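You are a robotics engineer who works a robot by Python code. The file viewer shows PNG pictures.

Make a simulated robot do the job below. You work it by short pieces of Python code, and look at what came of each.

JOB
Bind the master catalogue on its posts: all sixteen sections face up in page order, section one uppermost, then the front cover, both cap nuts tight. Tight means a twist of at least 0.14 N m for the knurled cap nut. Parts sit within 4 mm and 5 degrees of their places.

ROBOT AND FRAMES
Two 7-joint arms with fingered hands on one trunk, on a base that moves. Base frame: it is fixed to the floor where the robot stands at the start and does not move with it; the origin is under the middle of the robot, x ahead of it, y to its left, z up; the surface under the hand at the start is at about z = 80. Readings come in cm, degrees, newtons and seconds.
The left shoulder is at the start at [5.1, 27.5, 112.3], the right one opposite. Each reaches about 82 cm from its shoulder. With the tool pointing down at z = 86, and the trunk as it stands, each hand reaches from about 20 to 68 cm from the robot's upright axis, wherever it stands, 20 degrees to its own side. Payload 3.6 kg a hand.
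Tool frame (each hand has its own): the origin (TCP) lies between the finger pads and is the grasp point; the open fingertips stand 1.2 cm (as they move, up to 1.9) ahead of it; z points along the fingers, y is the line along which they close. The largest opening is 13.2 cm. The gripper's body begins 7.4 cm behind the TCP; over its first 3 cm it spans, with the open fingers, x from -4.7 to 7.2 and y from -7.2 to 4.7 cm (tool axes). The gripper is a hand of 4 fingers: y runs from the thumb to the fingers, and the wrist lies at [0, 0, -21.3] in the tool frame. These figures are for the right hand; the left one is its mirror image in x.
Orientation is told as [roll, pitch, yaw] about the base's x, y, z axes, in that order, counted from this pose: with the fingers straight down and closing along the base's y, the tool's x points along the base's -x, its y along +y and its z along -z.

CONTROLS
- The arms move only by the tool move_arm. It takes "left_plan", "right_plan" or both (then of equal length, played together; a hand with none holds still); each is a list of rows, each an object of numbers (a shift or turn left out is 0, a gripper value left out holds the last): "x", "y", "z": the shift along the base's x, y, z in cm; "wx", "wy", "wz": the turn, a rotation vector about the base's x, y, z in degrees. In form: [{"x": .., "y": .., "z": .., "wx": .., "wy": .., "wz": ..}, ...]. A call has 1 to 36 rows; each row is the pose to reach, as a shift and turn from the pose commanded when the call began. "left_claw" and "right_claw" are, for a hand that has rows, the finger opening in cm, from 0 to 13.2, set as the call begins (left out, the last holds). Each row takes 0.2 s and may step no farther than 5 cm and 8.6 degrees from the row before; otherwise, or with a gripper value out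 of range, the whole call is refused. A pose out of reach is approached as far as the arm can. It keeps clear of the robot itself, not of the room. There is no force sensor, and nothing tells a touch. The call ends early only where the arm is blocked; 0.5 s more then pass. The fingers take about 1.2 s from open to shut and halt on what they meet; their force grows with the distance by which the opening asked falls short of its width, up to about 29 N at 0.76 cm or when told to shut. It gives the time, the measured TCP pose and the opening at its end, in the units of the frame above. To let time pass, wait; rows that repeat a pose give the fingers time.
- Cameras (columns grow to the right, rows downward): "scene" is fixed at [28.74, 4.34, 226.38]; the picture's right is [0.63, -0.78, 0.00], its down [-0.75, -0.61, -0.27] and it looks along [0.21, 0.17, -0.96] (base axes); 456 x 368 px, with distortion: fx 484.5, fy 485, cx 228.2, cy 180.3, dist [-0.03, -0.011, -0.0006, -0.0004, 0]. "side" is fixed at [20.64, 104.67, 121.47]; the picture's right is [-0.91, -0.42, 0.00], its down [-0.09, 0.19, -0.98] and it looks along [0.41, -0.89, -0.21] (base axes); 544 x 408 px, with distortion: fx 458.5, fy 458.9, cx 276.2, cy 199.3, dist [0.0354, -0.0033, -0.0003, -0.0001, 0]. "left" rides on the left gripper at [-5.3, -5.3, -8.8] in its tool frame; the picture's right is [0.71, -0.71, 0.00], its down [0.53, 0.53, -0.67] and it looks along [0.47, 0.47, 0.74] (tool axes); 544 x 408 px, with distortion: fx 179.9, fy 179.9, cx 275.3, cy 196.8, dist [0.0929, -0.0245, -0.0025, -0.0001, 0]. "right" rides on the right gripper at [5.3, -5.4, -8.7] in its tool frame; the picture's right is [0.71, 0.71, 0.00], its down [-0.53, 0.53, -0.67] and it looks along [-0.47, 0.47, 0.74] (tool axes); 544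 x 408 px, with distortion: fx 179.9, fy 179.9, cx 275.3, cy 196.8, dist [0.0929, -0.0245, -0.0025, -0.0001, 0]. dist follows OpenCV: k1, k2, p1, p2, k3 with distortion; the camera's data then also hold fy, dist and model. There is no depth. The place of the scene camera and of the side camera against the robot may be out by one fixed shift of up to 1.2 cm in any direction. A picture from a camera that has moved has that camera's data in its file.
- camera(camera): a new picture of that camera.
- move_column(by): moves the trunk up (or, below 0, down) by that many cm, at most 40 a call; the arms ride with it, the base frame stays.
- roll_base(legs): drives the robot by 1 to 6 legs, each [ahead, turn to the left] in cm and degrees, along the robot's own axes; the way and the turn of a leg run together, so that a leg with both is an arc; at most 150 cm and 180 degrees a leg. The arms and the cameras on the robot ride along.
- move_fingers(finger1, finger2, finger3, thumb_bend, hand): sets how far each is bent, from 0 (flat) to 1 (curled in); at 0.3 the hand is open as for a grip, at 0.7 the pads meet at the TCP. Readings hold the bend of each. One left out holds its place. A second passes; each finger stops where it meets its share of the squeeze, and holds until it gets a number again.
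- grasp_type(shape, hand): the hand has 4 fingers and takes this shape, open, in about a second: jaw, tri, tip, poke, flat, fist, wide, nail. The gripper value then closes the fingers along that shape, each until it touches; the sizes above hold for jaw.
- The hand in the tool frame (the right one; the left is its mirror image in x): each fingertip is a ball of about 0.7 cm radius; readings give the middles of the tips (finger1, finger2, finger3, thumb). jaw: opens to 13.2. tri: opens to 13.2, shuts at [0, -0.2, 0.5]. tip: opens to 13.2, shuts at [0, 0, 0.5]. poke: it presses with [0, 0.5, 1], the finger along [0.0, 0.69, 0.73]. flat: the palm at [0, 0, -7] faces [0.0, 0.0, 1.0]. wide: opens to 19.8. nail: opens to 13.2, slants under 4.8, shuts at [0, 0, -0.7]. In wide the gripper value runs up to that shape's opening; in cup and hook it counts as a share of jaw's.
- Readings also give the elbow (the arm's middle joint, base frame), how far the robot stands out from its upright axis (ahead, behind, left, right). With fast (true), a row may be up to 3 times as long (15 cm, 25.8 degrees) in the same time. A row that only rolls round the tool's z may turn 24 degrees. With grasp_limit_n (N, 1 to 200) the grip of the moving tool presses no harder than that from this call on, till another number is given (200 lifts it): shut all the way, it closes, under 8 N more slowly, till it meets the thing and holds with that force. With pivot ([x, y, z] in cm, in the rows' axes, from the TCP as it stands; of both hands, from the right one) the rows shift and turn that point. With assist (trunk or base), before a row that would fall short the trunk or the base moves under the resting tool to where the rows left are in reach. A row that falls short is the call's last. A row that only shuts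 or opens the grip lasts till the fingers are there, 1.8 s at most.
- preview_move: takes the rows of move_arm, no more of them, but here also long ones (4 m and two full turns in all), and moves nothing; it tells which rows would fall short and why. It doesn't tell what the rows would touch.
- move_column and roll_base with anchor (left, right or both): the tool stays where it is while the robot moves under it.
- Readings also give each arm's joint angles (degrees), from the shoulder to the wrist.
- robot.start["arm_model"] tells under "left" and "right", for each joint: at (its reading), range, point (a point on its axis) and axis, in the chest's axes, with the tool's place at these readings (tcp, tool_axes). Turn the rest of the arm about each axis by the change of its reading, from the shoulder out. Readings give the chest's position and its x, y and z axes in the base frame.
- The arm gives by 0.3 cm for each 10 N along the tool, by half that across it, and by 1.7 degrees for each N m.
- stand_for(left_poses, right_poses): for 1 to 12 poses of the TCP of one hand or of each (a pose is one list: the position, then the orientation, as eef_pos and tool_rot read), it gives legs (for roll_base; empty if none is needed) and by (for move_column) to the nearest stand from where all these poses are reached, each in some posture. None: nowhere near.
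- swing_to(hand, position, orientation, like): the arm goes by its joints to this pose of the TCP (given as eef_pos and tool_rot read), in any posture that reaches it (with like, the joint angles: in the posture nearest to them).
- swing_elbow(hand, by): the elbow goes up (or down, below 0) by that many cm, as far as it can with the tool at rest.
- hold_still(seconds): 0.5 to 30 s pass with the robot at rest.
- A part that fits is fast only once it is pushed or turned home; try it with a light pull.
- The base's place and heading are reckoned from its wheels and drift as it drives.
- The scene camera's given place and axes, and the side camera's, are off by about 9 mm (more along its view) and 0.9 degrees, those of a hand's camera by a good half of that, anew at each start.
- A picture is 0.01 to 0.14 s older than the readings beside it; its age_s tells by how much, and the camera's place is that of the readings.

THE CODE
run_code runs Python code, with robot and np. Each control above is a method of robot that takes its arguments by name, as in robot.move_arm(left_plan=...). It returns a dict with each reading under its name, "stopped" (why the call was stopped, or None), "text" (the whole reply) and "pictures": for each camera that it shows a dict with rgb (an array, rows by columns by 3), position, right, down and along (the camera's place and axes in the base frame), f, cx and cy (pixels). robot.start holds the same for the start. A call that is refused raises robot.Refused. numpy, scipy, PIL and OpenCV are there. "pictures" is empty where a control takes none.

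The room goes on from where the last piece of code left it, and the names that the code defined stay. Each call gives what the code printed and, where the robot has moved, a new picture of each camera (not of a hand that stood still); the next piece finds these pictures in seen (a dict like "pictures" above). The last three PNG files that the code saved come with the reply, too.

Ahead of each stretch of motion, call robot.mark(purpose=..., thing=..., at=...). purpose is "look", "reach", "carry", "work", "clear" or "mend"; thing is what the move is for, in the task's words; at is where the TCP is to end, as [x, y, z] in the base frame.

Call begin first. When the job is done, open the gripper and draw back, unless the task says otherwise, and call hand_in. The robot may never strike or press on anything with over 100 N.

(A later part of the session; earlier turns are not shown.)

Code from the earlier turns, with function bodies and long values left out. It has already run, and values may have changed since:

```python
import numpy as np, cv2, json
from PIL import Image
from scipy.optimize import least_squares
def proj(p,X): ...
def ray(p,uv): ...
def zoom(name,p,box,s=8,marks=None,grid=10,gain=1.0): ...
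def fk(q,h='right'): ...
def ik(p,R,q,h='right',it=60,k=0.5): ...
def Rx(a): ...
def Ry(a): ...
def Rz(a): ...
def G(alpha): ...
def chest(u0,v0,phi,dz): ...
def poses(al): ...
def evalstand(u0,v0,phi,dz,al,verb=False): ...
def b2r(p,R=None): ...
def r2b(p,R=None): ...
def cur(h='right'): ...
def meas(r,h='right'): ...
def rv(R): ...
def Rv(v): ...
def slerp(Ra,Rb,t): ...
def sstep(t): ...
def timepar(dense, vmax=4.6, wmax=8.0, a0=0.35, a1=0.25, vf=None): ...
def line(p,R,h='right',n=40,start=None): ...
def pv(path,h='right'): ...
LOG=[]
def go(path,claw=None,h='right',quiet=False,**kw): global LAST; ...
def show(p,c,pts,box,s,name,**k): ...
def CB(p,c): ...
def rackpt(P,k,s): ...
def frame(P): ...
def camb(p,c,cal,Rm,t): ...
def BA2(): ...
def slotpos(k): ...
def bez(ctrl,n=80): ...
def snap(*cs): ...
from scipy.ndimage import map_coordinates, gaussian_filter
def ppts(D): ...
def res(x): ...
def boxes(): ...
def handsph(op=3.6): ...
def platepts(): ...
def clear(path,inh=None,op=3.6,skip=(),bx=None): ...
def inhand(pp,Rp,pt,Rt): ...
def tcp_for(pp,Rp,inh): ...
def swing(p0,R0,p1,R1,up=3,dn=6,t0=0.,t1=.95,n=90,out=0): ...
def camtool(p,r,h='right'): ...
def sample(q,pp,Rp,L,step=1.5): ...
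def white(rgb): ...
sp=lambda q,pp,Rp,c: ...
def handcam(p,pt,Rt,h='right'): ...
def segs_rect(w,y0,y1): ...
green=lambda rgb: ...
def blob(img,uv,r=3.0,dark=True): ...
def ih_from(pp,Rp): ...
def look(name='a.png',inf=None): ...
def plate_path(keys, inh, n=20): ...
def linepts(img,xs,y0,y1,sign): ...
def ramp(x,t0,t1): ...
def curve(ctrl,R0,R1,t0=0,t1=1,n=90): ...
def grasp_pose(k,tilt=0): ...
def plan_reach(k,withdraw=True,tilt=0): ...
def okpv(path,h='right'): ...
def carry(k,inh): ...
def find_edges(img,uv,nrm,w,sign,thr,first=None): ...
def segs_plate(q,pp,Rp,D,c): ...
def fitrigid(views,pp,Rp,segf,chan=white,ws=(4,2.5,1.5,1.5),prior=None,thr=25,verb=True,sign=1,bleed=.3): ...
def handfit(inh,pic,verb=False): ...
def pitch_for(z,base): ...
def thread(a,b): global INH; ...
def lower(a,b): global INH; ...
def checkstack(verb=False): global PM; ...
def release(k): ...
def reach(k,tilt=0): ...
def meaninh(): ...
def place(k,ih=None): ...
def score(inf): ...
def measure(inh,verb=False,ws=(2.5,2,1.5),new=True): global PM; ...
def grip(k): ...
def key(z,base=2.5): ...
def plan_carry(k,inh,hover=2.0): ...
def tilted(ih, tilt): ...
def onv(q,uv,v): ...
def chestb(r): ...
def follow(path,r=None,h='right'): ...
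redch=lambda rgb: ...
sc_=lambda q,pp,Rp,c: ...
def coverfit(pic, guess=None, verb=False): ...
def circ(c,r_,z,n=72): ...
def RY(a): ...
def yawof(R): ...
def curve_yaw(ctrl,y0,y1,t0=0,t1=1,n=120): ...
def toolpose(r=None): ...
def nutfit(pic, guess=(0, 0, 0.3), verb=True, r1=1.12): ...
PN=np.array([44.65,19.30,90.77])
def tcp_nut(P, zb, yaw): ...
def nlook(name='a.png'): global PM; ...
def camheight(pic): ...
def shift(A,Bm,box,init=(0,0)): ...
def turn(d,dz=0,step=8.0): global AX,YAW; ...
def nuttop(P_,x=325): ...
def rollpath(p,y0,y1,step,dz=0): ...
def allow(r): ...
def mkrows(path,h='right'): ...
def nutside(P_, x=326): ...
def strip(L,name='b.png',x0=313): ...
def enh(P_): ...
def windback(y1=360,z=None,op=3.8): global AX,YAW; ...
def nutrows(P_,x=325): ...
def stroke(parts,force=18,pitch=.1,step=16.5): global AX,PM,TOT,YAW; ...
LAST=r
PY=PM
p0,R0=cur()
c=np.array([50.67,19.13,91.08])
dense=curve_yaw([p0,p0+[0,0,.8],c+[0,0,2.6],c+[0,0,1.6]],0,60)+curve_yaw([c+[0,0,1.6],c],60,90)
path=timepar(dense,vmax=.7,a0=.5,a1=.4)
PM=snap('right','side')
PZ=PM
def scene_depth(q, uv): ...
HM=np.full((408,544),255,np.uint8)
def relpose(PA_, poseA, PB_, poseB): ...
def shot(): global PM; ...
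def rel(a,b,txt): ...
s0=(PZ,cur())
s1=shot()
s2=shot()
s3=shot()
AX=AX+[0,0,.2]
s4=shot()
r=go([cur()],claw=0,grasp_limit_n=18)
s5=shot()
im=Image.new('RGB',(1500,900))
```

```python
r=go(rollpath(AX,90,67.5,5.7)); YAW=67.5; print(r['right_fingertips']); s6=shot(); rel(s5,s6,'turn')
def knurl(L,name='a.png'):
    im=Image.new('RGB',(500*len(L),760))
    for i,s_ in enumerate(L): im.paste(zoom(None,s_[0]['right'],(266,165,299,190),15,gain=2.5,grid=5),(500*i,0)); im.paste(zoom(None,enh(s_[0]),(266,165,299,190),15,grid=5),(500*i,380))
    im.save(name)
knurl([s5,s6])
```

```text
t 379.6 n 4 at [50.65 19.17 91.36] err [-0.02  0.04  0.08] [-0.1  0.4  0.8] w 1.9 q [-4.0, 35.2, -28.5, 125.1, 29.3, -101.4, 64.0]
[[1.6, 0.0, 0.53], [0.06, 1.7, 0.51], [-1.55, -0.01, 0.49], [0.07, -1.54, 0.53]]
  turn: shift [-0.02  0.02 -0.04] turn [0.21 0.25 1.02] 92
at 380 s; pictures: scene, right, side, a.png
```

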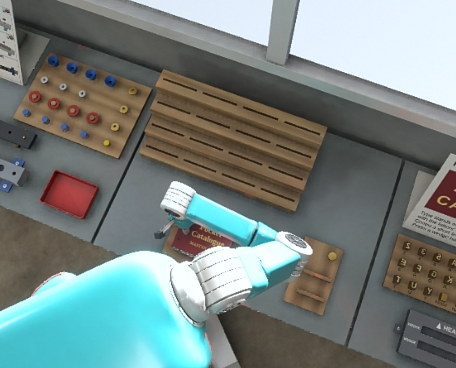

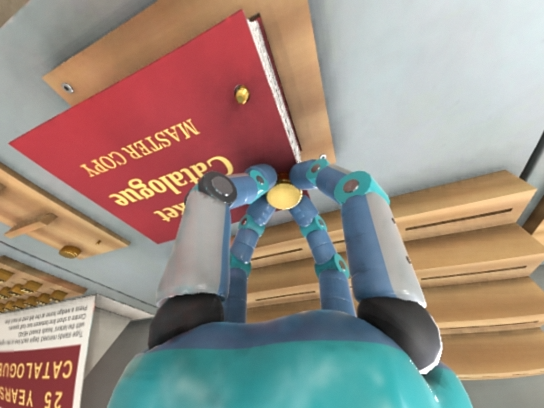

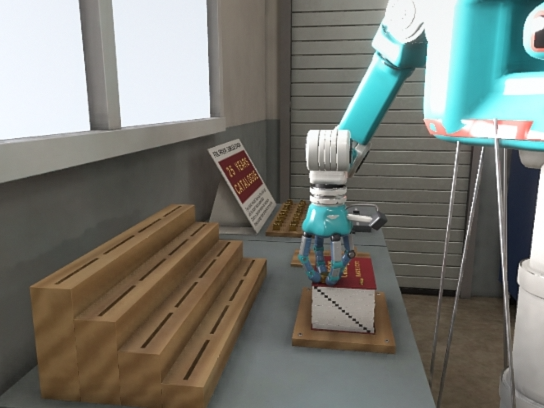

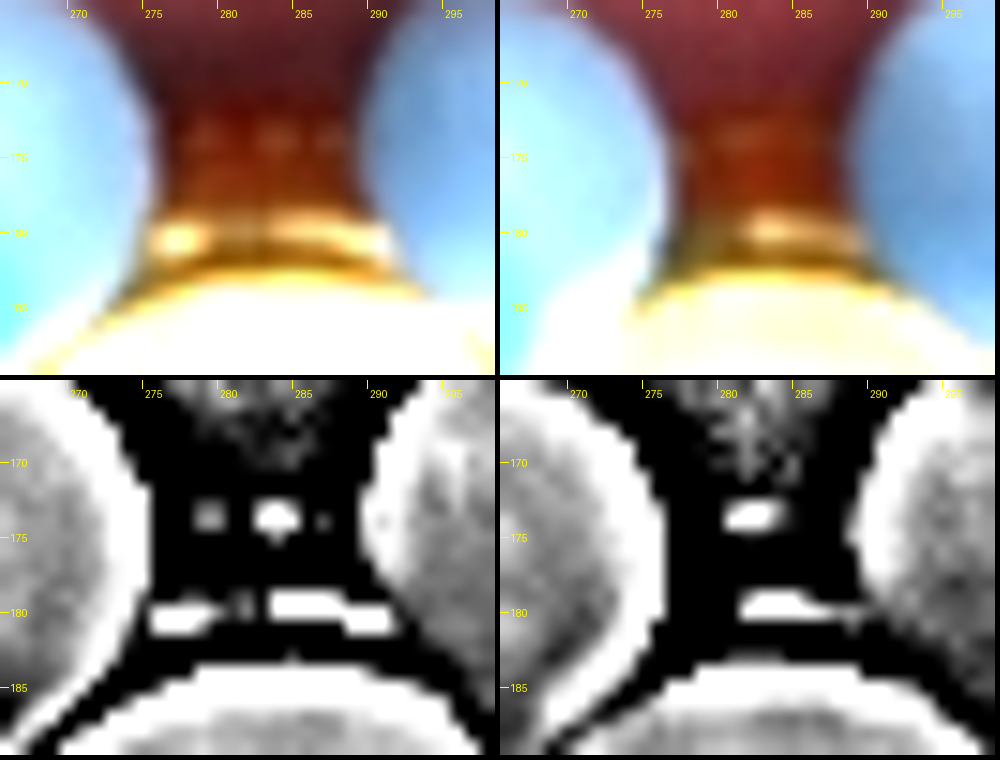

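```python
robot.mark(purpose="clear",thing="first cap nut",at=list(b2r(AX+[0,0,2]).round(1)))
r=go([cur()],claw=4.2); s7=shot(); x=rel(s6,s7,'release'); print('torque held about %.2f N m'%(-x[5]/1.7))
# gap under the nut from the open-hand picture s4
pic,pose=s4[0]['right'],s4[1]; q=handcam(pic,*pose)
def sg(q,pp,Rp,c):
    w=5.4;y1=1.35;y0=-13.75
    return [((w,y0+.5,0),(w,-7.5,0),(1,0,0),'far'),((-w,-9,0),(-w,y1-.3,0),(-1,0,0),'near'),((-w+.3,y1,0),(1,y1,0),(0,1,0),'spine'),((0,y0,0),(w-.3,y0,0),(0,-1,0),'fore'),((w,-2.2,0),(w,-1.5,0),(1,0,0),'far2')]
cv_=fitrigid({'right':(q,pic['rgb'])},np.array([47.65,19.2,89.8]),np.eye(3),sg,chan=redch,thr=10,ws=(8,4,2,1.5),prior=np.array([1,1,1,.3,.3,2]),verb=True)
zoom('a.png',pic,(235,65,335,215),6,gain=1.6,marks=cv_[2]['ob']['right'][3])
for z in(89.8,89.95,90.1): print(z,proj(q,[[50.68-1.2,19.2,z],[50.68+1.1,19.2,z+1.2],[44.68,19.2,z]]).round(1).tolist())
```

```text
t 380.7 n 1 at [50.76 19.28 91.35] err [0.09 0.15 0.07] [ 0.1  0.4 -0.1] w 4.3 q [-4.0, 35.1, -28.3, 125.1, 29.1, -101.5, 64.5]
  release: shift [0.15 0.05 0.03] turn [ 0.08 -0.2  -0.83] 146
torque held about 0.49 N m
  fit [47.77 19.27 89.69] bleed [-0.12] sd [0.01 0.01 0.04 0.16 0.1  0.02] {'right': {'far': (28, -0.03), 'fore': (40, 0.01), 'near': (40, -0.02), 'spine': (38, 0.02)}}
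89.8 [[282.6, 168.9], [282.2, 206.2], [285.6, 81.4]]
89.95 [[282.7, 170.1], [282.2, 207.7], [285.7, 82.1]]
90.1 [[282.7, 171.4], [282.3, 209.3], [285.8, 82.8]]
at 381 s; pictures: scene, right, side, a.png
```

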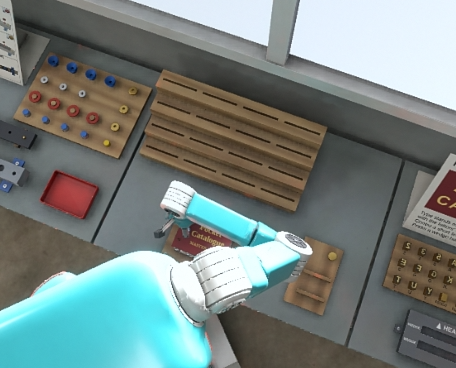

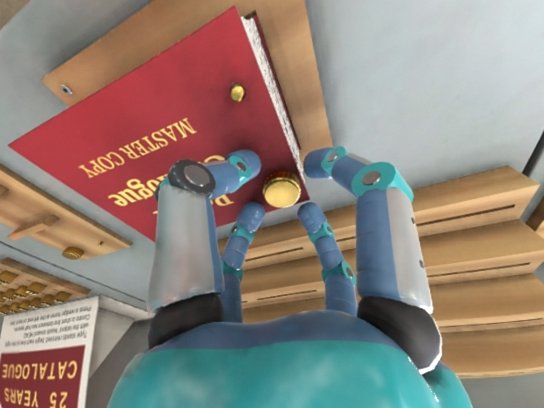

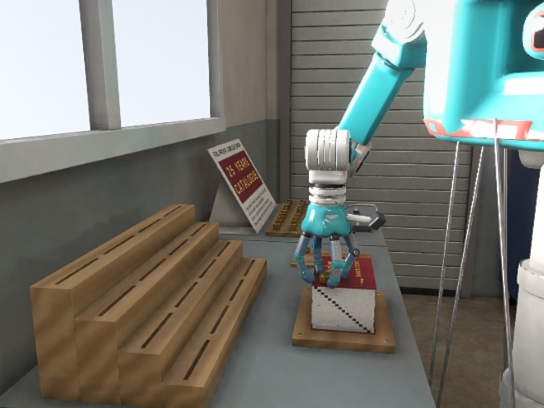

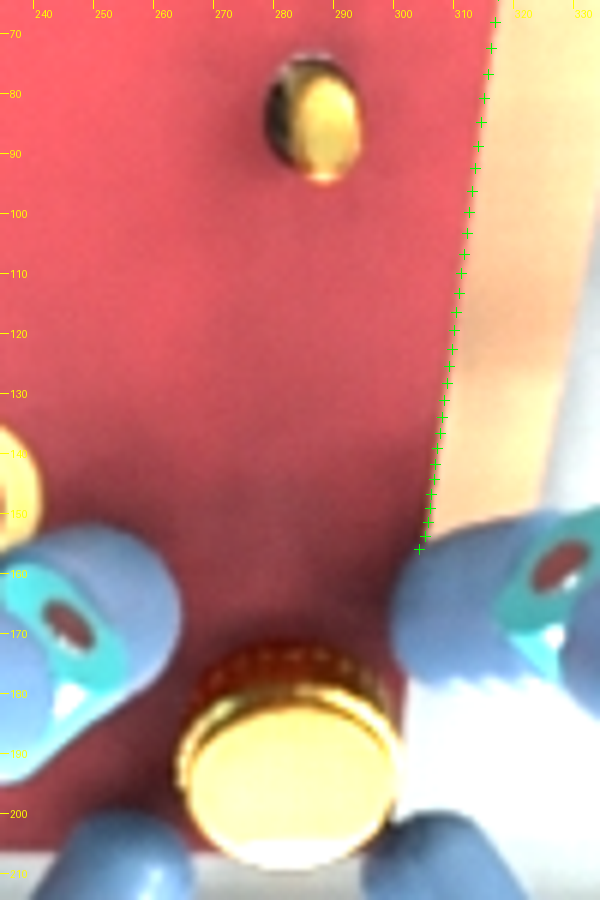

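```python
p0,R0=cur(); gn=np.array([57.47,-23.34,81.97]); ab=gn+[0,0,2.9]
up=p0+[0,0,1.7]
dense=line(up,RY(YAW),n=10)+curve_yaw([up,up+[0,0,2.2],[58,8,94.5],[57.5,-14,93],ab+[0,0,6],ab],YAW,150,.04,.95)
path=timepar(dense,vmax=4.4,a0=.25,a1=.3); print(len(path),[tuple(p.round(1).tolist()) for p,R in path[:8]]); okpv(path)
robot.mark(purpose="reach",thing="second cap nut",at=list(b2r(gn).round(1)))
r=go(path); YAW=150.
PM=snap('right','side','scene')
nx,U=nutfit(PM['right'],(0,0,3.1)); print('at depth 3.1:',(lambda o:o+(nx-o)*(3.05-o[2])/(nx[2]-o[2]))(handcam(PM['right'],np.zeros(3),np.eye(3))['position']))
im=Image.new('RGB',(1500,700));im.paste(zoom(None,PM['right'],(220,120,345,230),6,marks=U),(0,0));im.paste(zoom(None,PM['side'],(280,205,385,300),7,gain=1.4),(760,0));im.save('a.png')
```

```text
16 [(50.7, 19.1, 92.3), (51.2, 18.2, 93.8), (52.4, 15.4, 94.2), (53.6, 11.5, 94.2), (54.6, 7.7, 94.1), (55.3, 4.4, 93.9), (55.8, 1.2, 93.6), (56.3, -1.9, 93.3)]
t 384.3 n 16 at [ 57.51 -23.22  85.03] err [0.04 0.12 0.16] [-0.1 -0.   0.1] w 4.34 q [-52.0, 79.2, -21.2, 93.7, 77.0, -20.5, -66.6]
  nut top in tool [-0.12  0.39  3.11] inliers 43 rms 0.31
at depth 3.1: [-0.094  0.361  3.05 ]
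at 384 s; pictures: scene, right, side, a.png
```

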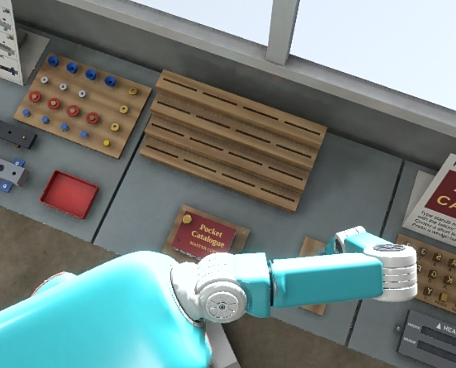

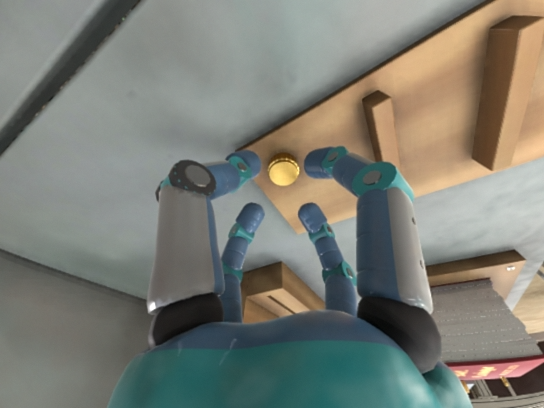

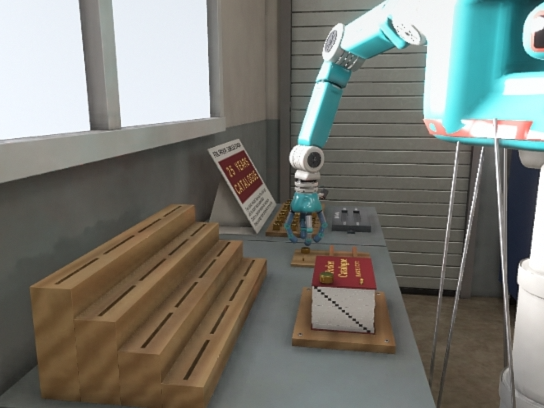

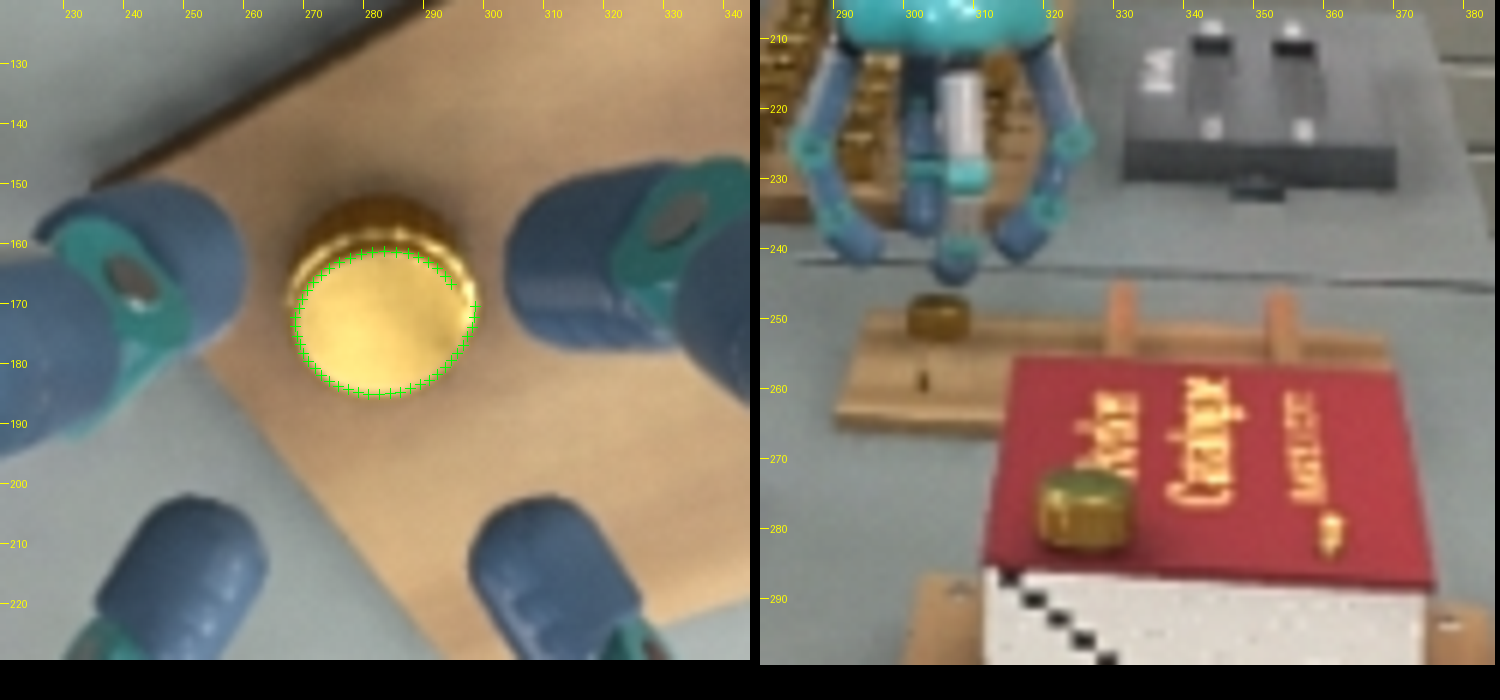

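```python
d=RY(150)@np.array([-.05,.27,0]); gn=gn+d; print(gn)
r=go(timepar(line(gn,RY(150)),vmax=1.4,a0=.5,a1=.4))
r=go([cur()],claw=0,grasp_limit_n=18); print(r['right_bend'],r['right_fingertips'])
t=np.array(r['right_fingertips']); rad=np.linalg.norm(t[:,:2],axis=1)
assert rad.max()<2.05 and rad.min()>1.2
robot.mark(purpose="carry",thing="second cap nut",at=list(b2r([44.67,19.15,91.7]).round(1)))
r=go(timepar(line(gn+[0,0,2.0],RY(150)),vmax=.9,a0=.6,a1=.9)); print(r['right_bend'],r['right_fingertips'])
PM=snap('right','side'); nx,U=nutfit(PM['right'],(0,0,.1))
im=Image.new('RGB',(1500,700));im.paste(zoom(None,PM['right'],(220,130,345,230),6,marks=U),(0,0));im.paste(zoom(None,PM['side'],(280,205,340,275),9,gain=1.4),(760,0));im.save('a.png')
```

```text
[ 57.448 -23.066  81.97 ]
t 385.4 n 4 at [ 57.41 -22.84  82.12] err [-0.04  0.23  0.15] [-0.1 -0.   0.1] w 4.34 q [-46.3, 74.2, -24.2, 88.9, 75.2, -22.4, -68.4]
t 386.9 n 1 at [ 57.5  -22.9   82.09] err [0.05 0.17 0.12] [-0.1  0.1  0.1] w 2.04 q [-46.3, 74.2, -24.3, 88.8, 75.3, -22.4, -68.5]
[0.64, 0.64, 0.65, 0.64] [[1.6, 0.04, 0.46], [-0.03, 1.69, 0.4], [-1.58, -0.05, 0.47], [0.08, -1.54, 0.5]]
t 388.0 n 3 at [ 57.35 -22.81  84.02] err [-0.1   0.26  0.05] [-0.1 -0.   0.1] w 2.0 q [-50.3, 77.7, -22.0, 93.0, 74.6, -21.3, -65.2]
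[0.65, 0.64, 0.65, 0.64] [[1.6, 0.04, 0.46], [-0.03, 1.69, 0.4], [-1.55, -0.02, 0.39], [0.08, -1.54, 0.5]]
  nut top in tool [0.02 0.07 0.01] inliers 45 rms 0.4
at 388 s; pictures: scene, right, side, a.png
```

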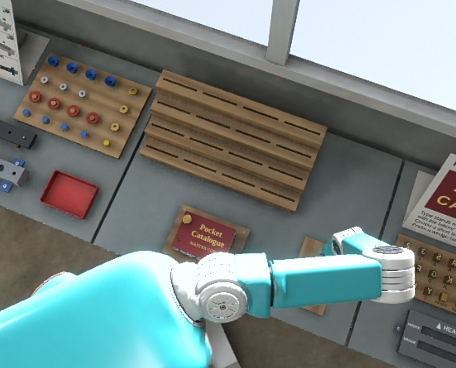

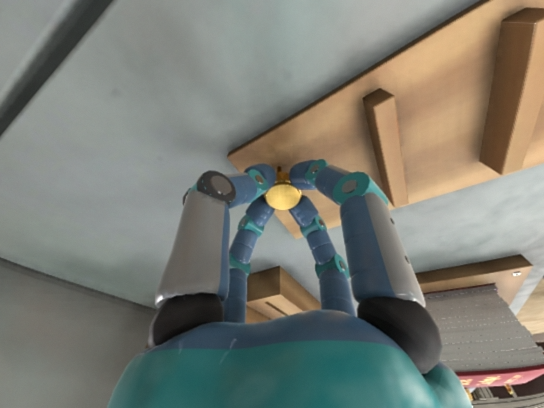

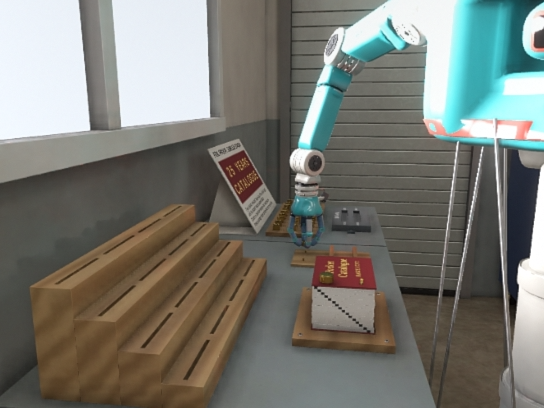

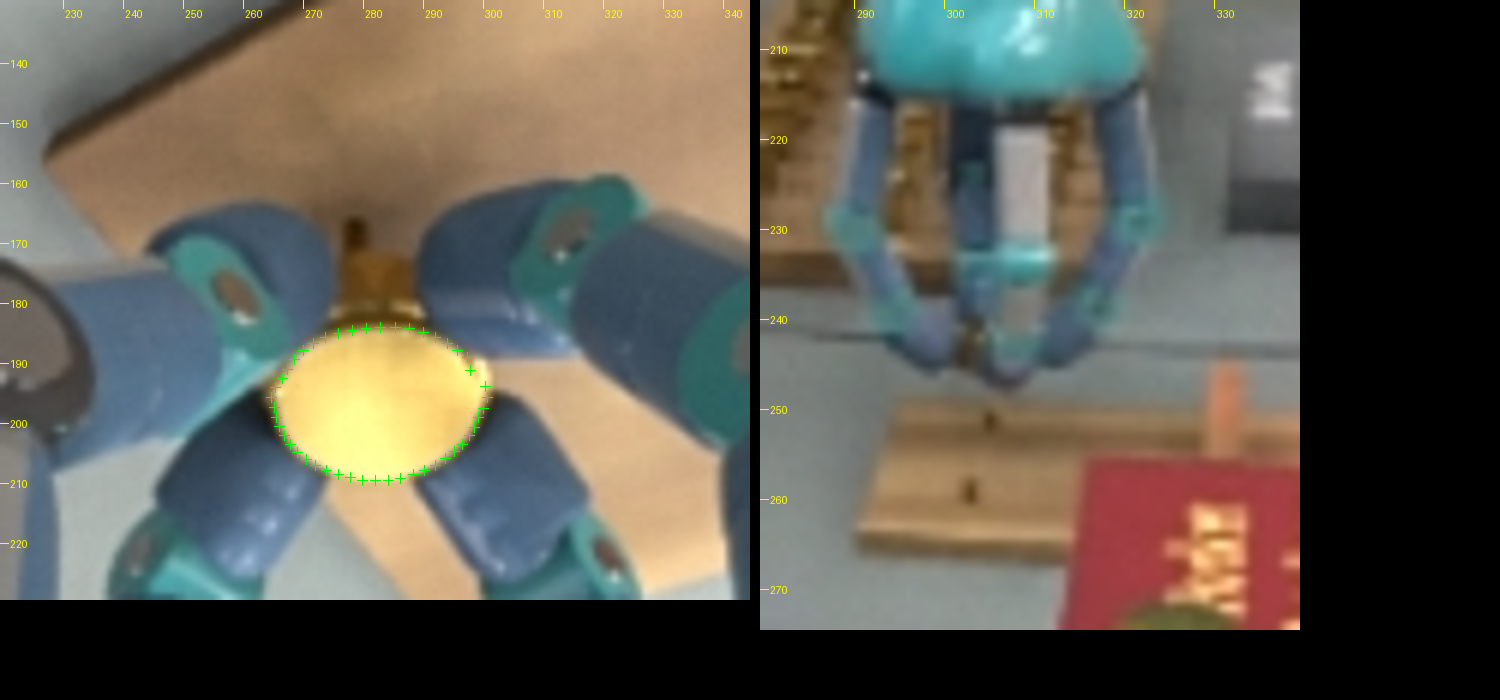

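```python
p0,R0=cur(); ph=np.array([44.68,19.13,93.4])
path=timepar(curve_yaw([p0,p0+[0,0,10],[58,-10,96],[52,15,93.6],ph+[0,0,1.0],ph],150,270,.03,.97),a0=.4,a1=.3)
print(len(path),[tuple(p.round(1).tolist()) for p,R in path[::2]]); okpv(path)
r=go(path); YAW=270.; print(r['right_fingertips'],allow(r))
PM=snap('right','side'); P11=PM; nx,U=nutfit(PM['right'],(0,0,.1))
q=handcam(PM['right'],*toolpose()); mk=np.array([PN,PN-[0,0,1]]); print(proj(q,mk))
im=Image.new('RGB',(1500,760));im.paste(zoom(None,PM['right'],(240,135,325,220),8.5,marks=proj(q,mk)),(0,0));im.paste(zoom(None,PM['side'],(335,245,385,295),14,gain=1.4,grid=5),(750,0));im.save('a.png')
```

```text
18 [(57.5, -22.9, 85.8), (57.2, -18.2, 91.1), (56.5, -12.6, 92.9), (55.6, -7.5, 93.7), (54.5, -2.7, 94.1), (53.1, 2.1, 94.3), (51.5, 7.2, 94.3), (49.0, 12.9, 94.2), (45.6, 18.3, 93.8)]
t 392.1 n 18 at [44.57 19.26 93.54] err [-0.11  0.13  0.14] [ 0.  -0.1  0. ] w 1.95 q [13.7, 49.8, -58.1, 135.2, 36.0, -94.5, -105.5]
[[1.6, 0.04, 0.46], [-0.03, 1.69, 0.4], [-1.55, -0.02, 0.39], [0.08, -1.54, 0.5]] [' [210.0, -140.0]']
  nut top in tool [ 0.1  -0.06 -0.04] inliers 21 rms 1.25
[[280.239 172.495]
 [280.053 165.317]]
at 392 s; pictures: scene, right, side, a.png
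```

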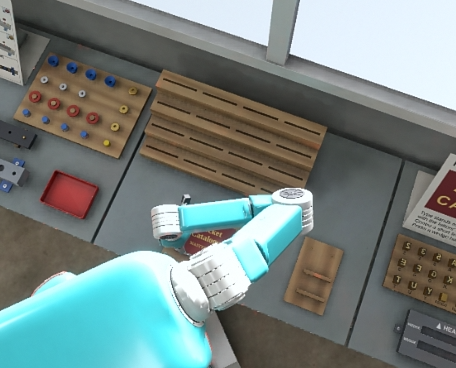

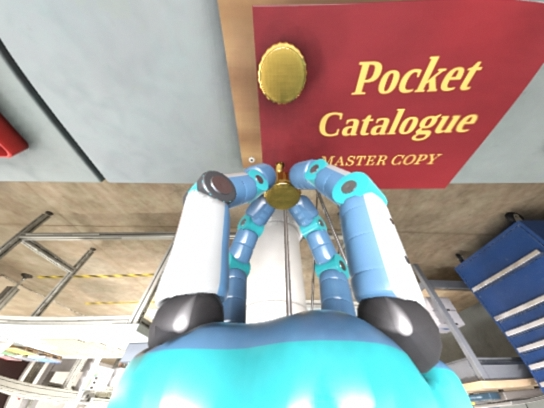

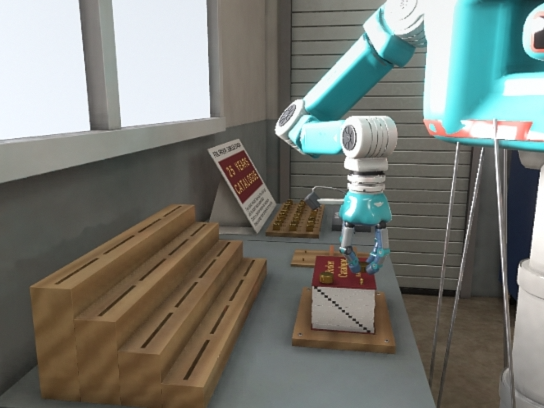

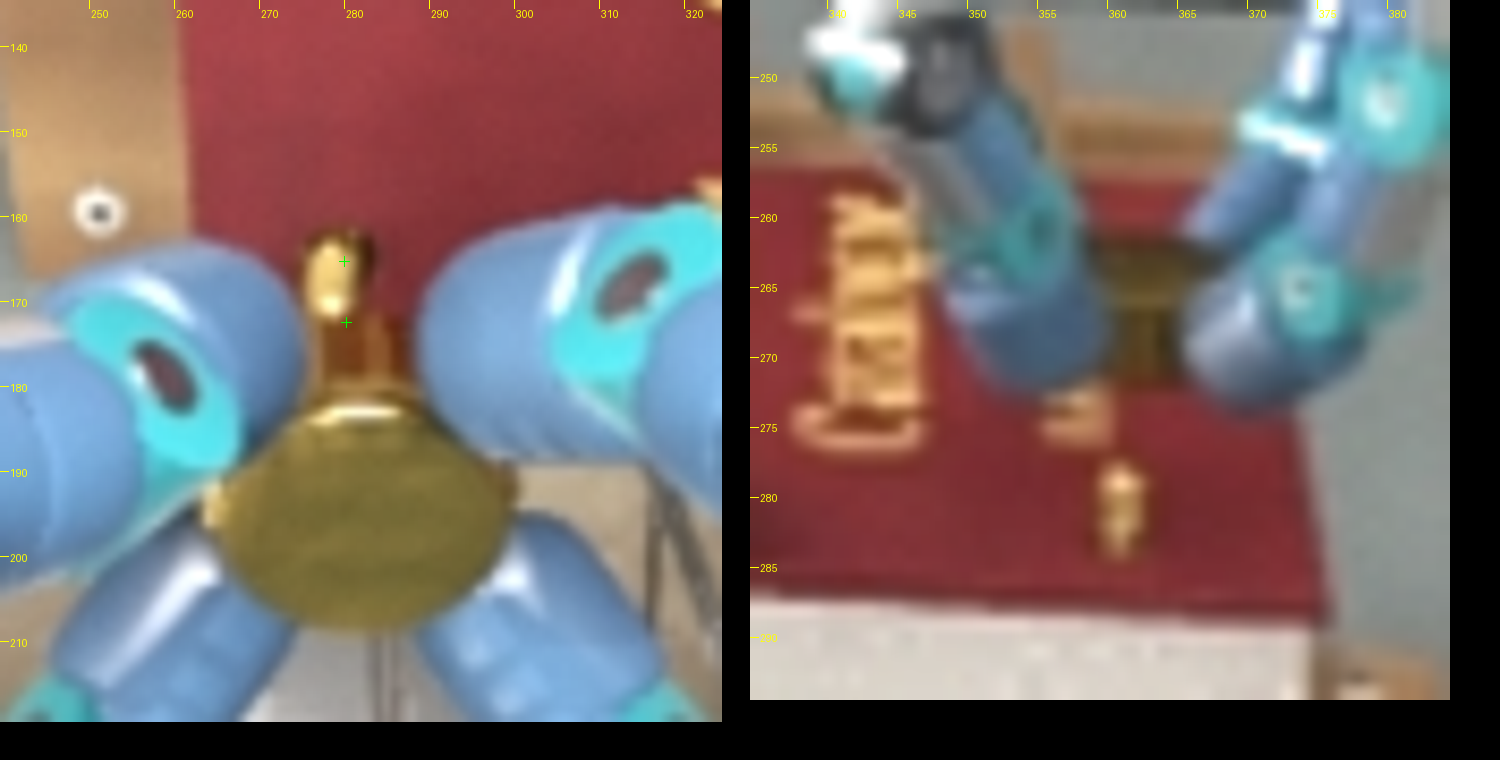

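```python
p0,R0=cur(); c=p0+[.12,.17,0]
path=timepar(line(c+[0,0,-.9],R0,n=10)+line(np.r_[c[:2],91.25],R0,start=(c+[0,0,-.9],R0)),vmax=.7,a0=.7,a1=.4)
r=go(path); print(r['right_fingertips'],allow(r)); AX=cur()[0].copy()
PM=snap('right','side'); P12=PM
print('hand moved',shift(P11['side']['rgb'],PM['side']['rgb'],(348,192,386,214),(0,11))/5.6,'in hand px',shift(P11['right']['rgb'],PM['right']['rgb'],(272,178,292,210)))
im=Image.new('RGB',(1500,760));im.paste(zoom(None,PM['right'],(240,135,325,220),8.5),(0,0));im.paste(zoom(None,PM['side'],(335,255,385,295),14,gain=1.6,grid=5),(750,0));im.save('a.png')
for y1 in(60,0,-60): print(y1,pv(rollpath(AX,270,y1,15)).split('\n')[0])
```

```text
t 393.6 n 5 at [44.81 19.6  91.53] err [0.01 0.3  0.28] [ 0.1 -0.2 -0.1] w 1.96 q [13.2, 49.1, -59.5, 131.6, 34.3, -91.3, -106.8]
[[1.6, 0.04, 0.46], [-0.03, 1.69, 0.4], [-1.55, -0.02, 0.39], [0.08, -1.54, 0.5]] [' [210.0, -140.0]']
hand moved [-0.242  2.178] in hand px [0.643 1.751]
60 every row is in reach
0 every row is in reach
-60 every row is in reach
at 394 s; pictures: scene, right, side, a.png
```

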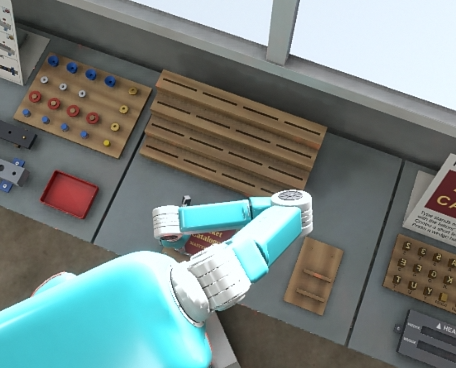

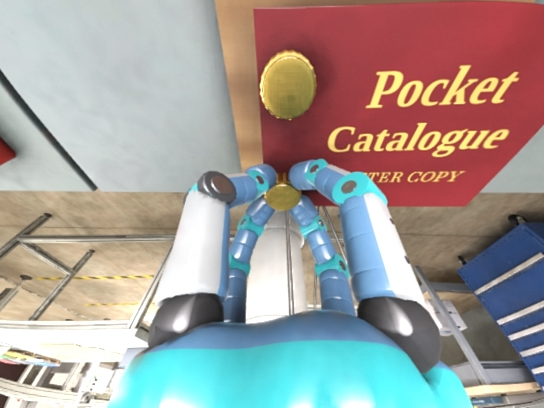

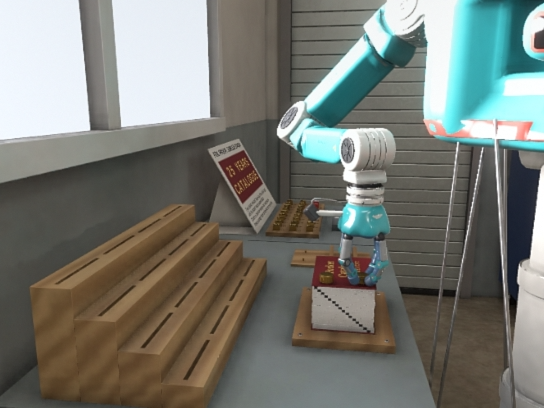

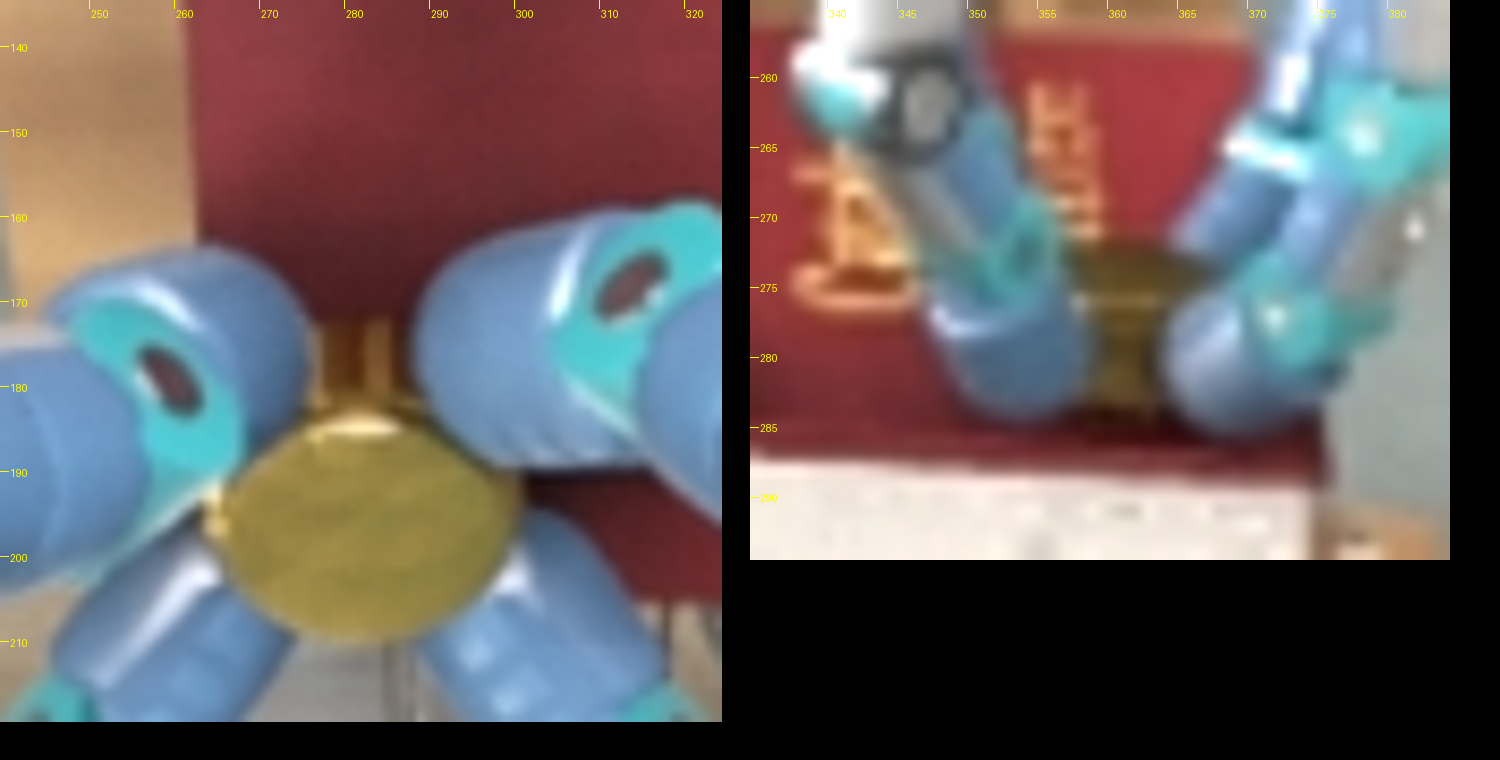

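```python
robot.mark(purpose="work",thing="second cap nut",at=list(b2r(AX).round(1)))
def nutside2(P_,x=361):
    im=P_['side']['rgb'].astype(float); f=(im[...,1]-.55*im[...,0])[279:290,x-1:x+1].mean(1); g=-np.diff(f); j=g[:8].argmax(); a_=max(j-1,0); w=np.clip(g[a_:j+2],0,None)
    return round(float(279.5+(w*np.arange(a_,a_+len(w))).sum()/w.sum()),2)
def strip2(L,name='b.png'):
    im=Image.new('RGB',(500*len(L),900))
    for i,P_ in enumerate(L): im.paste(zoom(None,P_['side'],(348,266,373,294),20,gain=2.2,grid=5),(500*i,0)); im.paste(zoom(None,P_['right'],(245,160,320,215),6.6),(500*i,565))
    im.save(name)
TOT=0.; H2=[P12]
def twist(d,pitch=.1,step=15):
    global TOT,PM,YAW,AX
    path=rollpath(AX,YAW,YAW-d,step,dz=-pitch*d/360); okpv(path); r=go(path,quiet=True); YAW-=d; AX=cur()[0].copy(); TOT+=d
    PM=snap('right','side'); H2.append(PM); e,w=LOG[-1][1:]; rad=np.linalg.norm(np.array(r['right_fingertips'])[:,:2],axis=1)
    print('  total',TOT,'yaw',YAW,'z %.2f'%AX[2],'err',e.round(2),'lag',w.round(2),'tips',rad.round(2),'row',nutside2(PM),'q',np.round(r['right_joint angles']).astype(int).tolist())
    if rad.min()<1.2 or e[2]>.5: raise RuntimeError('grip slipping')
    return w[2]
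twist(90,0,9); twist(180,0,12); print(allow(LAST))
AX[:2]=[44.75,19.27]
windback(360,z=91.55); PM=snap('right','side'); P13=PM; print(nutside2(P12),nutside2(P13),LAST['right_joint angles'],LOG[-1][1])
strip2([P12,H2[-1],P13])
```

```text
total 90.0 yaw 180.0 z 91.25 err [-0.1   0.11  0.27] lag [-0.35  0.21  0.3 ] tips [1.6  1.69 1.55 1.54] row 283.65 q [-6, 31, -36, 130, 22, -105, -42]
  total 270.0 yaw 0.0 z 91.25 err [-0.26  0.31  0.16] lag [-0.    0.28  0.  ] tips [1.56 1.73 1.55 1.54] row 283.84 q [-23, -8, -12, 129, -11, -109, 90]
[' [0.0, -360.0]']
283.47 283.68 [52.4, 54.6, -103.6, 132.3, 39.5, -68.8, -167.1] [-0.054  0.113  0.08 ]
at 405 s; pictures: scene, right, side, b.png
```

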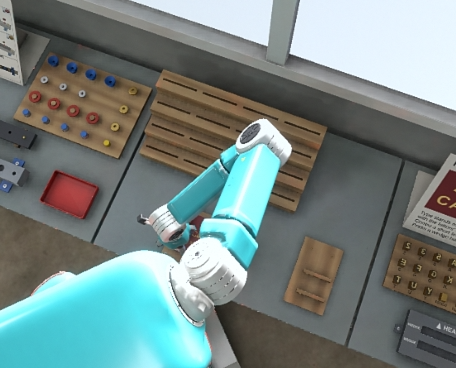

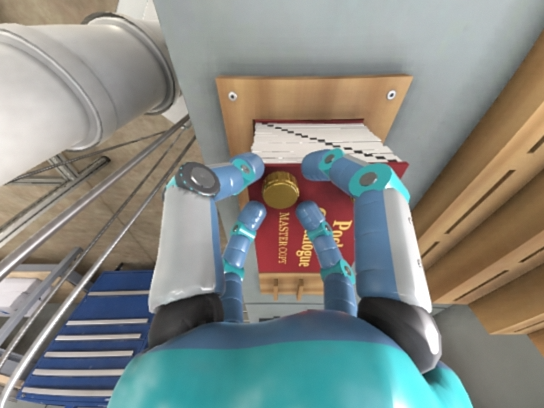

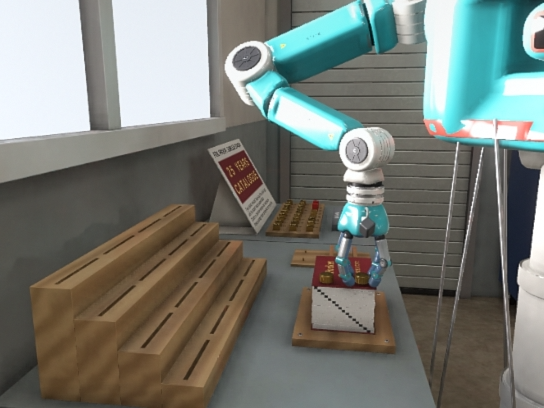

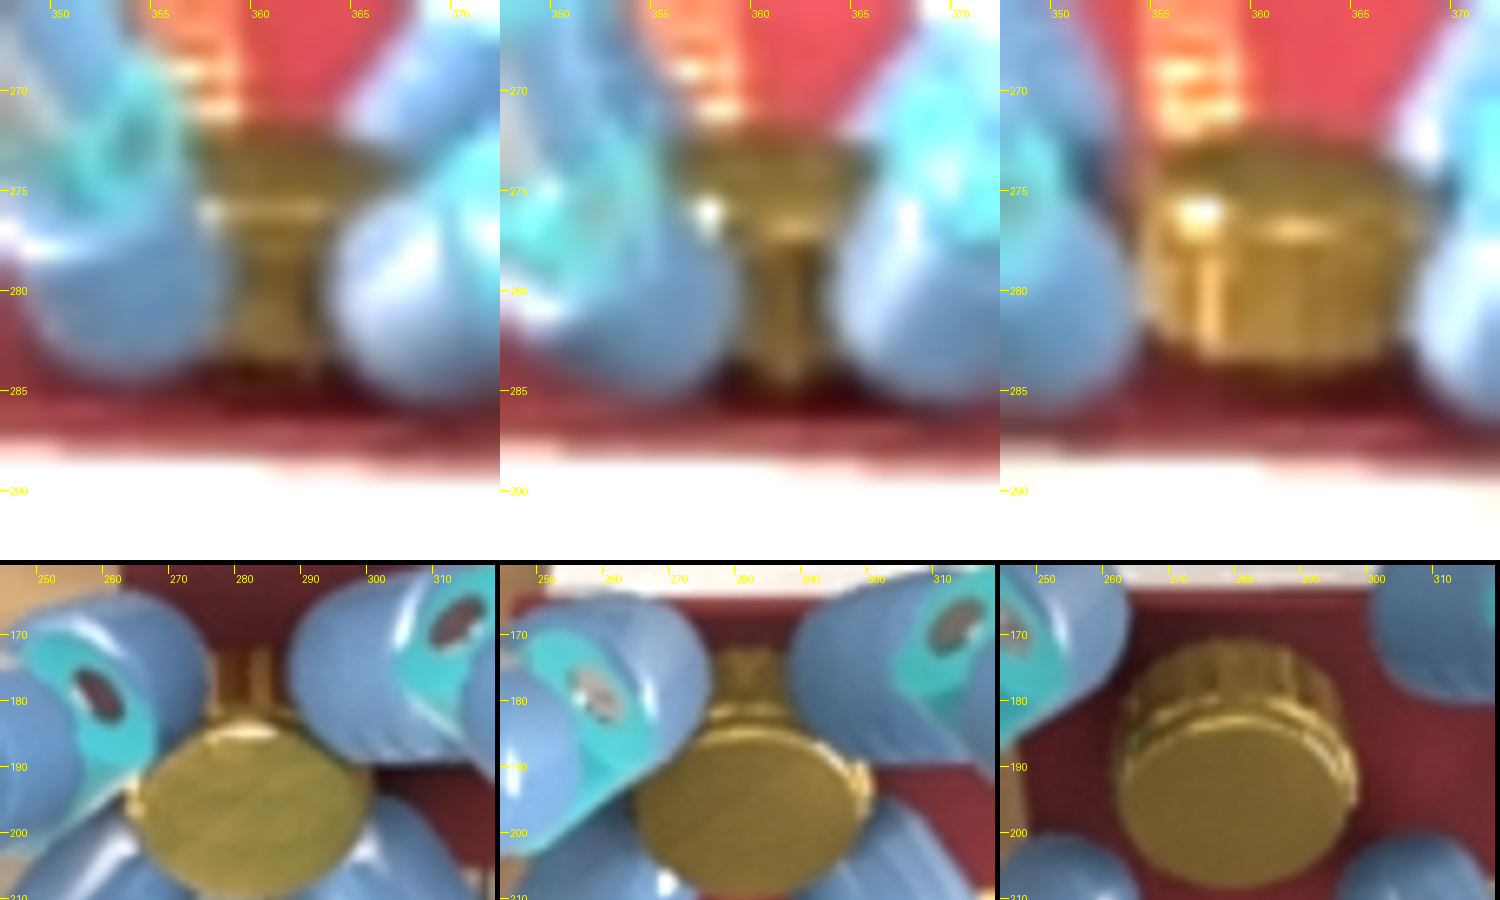

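```python
AX=np.array([44.67,19.28,91.44])
def regrip():
    path=[(AX.copy(),RY(YAW))] if np.linalg.norm(AX-cur()[0])>.02 else []
    if path: go(path,quiet=True)
    r=go([cur()],claw=0,grasp_limit_n=18,quiet=True); rad=np.linalg.norm(np.array(r['right_fingertips'])[:,:2],axis=1); print('grip',rad.round(2),'lag %.2f'%LOG[-1][2][2])
    if rad.max()>1.95 or rad.min()<1.3: raise RuntimeError('grip')
tight=False
for i in range(3):
    if i: windback(360)
    regrip()
    for d in ((180,180) if i<2 else (90,90,90,90)):
        lag=twist(d,.09 if AX[2]>91.27 else 0)
        if lag>.5: tight=True; break
    if tight: break
print(tight); strip2([H2[2],H2[4],H2[-1]])
```

```text
grip [1.64 1.6  1.65 1.61] lag 0.00
  total 450.0 yaw 180.0 z 91.39 err [0.04 0.13 0.06] lag [-0.21  0.21 -0.2 ] tips [1.64 1.6  1.65 1.61] row 284.31 q [15, 50, -62, 131, 35, -90, -15]
  total 630.0 yaw 0.0 z 91.35 err [-0.01  0.11  0.07] lag [ 0.14  0.28 -0.2 ] tips [1.64 1.6  1.65 1.61] row 284.57 q [-20, 6, -19, 130, 0, -110, 106]
grip [1.45 1.58 1.67 1.59] lag -0.10
  total 810.0 yaw 180.0 z 91.30 err [0.01 0.09 0.13] lag [-0.07 -0.07 -0.2 ] tips [1.54 1.58 1.58 1.45] row 284.58 q [17, 51, -64, 131, 35, -89, -13]
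  total 990.0 yaw 0.0 z 91.26 err [0.01 0.29 0.17] lag [ 0.28 -0.   -0.1 ] tips [1.54 1.58 1.58 1.69] row 284.58 q [-19, 8, -21, 130, 2, -110, 109]
grip [1.58 1.69 1.63 1.6 ] lag 0.20
  total 1080.0 yaw 270.0 z 91.26 err [-0.04  0.17  0.03] lag [-0.07  0.07  0.1 ] tips [1.58 1.69 1.63 1.56] row 284.61 q [40, 56, -90, 131, 40, -75, -86]
  total 1170.0 yaw 180.0 z 91.26 err [0.12 0.08 0.02] lag [-0.07  0.21  0.2 ] tips [1.58 1.69 1.63 1.56] row 284.65 q [19, 52, -66, 131, 36, -87, -12]
  total 1260.0 yaw 90.0 z 91.26 err [0.16 0.09 0.06] lag [-0.07  0.07  0.  ] tips [1.58 1.69 1.63 1.56] row 284.36 q [-2, 38, -42, 131, 26, -101, 56]
  total 1350.0 yaw 0.0 z 91.26 err [0.09 0.13 0.  ] lag [0.21 0.21 0.1 ] tips [1.63 1.69 1.63 1.56] row 284.73 q [-18, 11, -22, 130, 5, -110, 113]
False
at 440 s; pictures: scene, right, side, b.png
```

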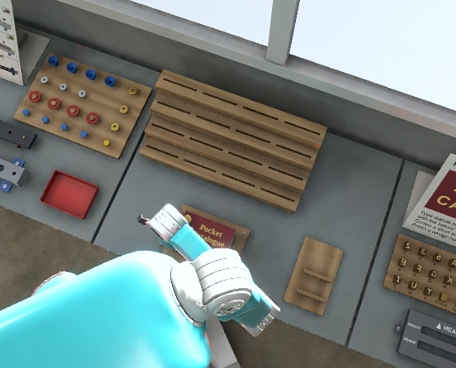

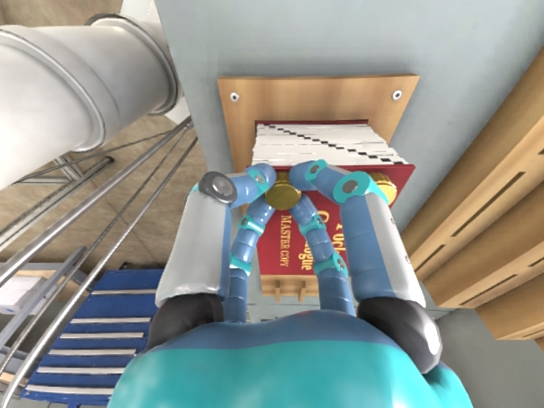

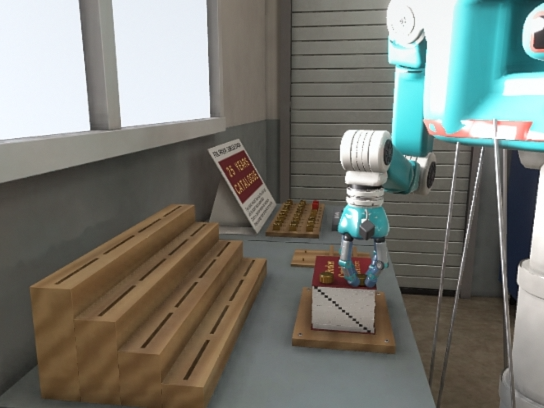

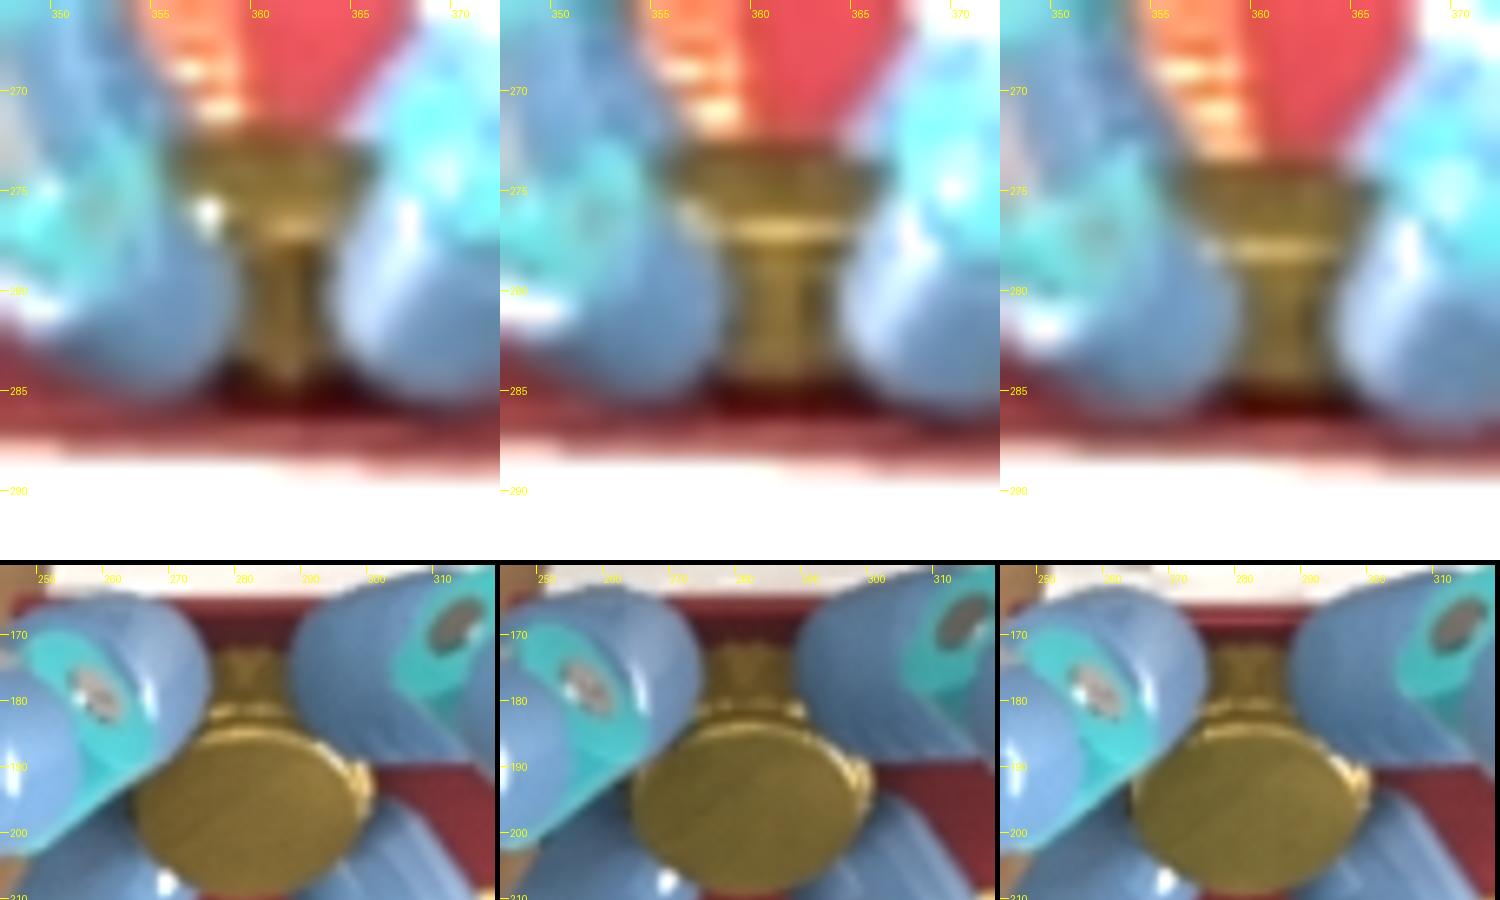

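```python
windback(360); regrip(); sA=shot()
tight=False
for i in range(8):
    lag=twist(45,0,11.5)
    if lag>.45: tight=True; break
print(tight); sB=shot(); strip2([H2[-2],H2[-1]])
```

```text
grip [1.53 1.56 1.72 1.68] lag -0.10
  total 1395.0 yaw 315.0 z 91.26 err [-0.02  0.1   0.23] lag [-0.   0.   0.2] tips [1.53 1.56 1.65 1.57] row 286.13 q [50, 55, -102, 132, 39, -70, -124]
  total 1440.0 yaw 270.0 z 91.26 err [-0.02  0.01  0.2 ] lag [ 0.   -0.14  0.2 ] tips [1.53 1.56 1.65 1.57] row 284.78 q [40, 56, -90, 132, 39, -75, -86]
  total 1485.0 yaw 225.0 z 91.26 err [ 0.09 -0.16  0.22] lag [-0.4  0.2  0.3] tips [1.31 1.56 1.89 1.41] row 281.29 q [30, 55, -79, 132, 39, -81, -49]
  total 1530.0 yaw 180.0 z 91.26 err [-0.06 -0.08  0.12] lag [-0.21  0.07  0.8 ] tips [1.33 1.7  1.82 1.42] row 285.06 q [19, 52, -66, 132, 36, -88, -13]
True
at 453 s; pictures: scene, right, side, b.png
```

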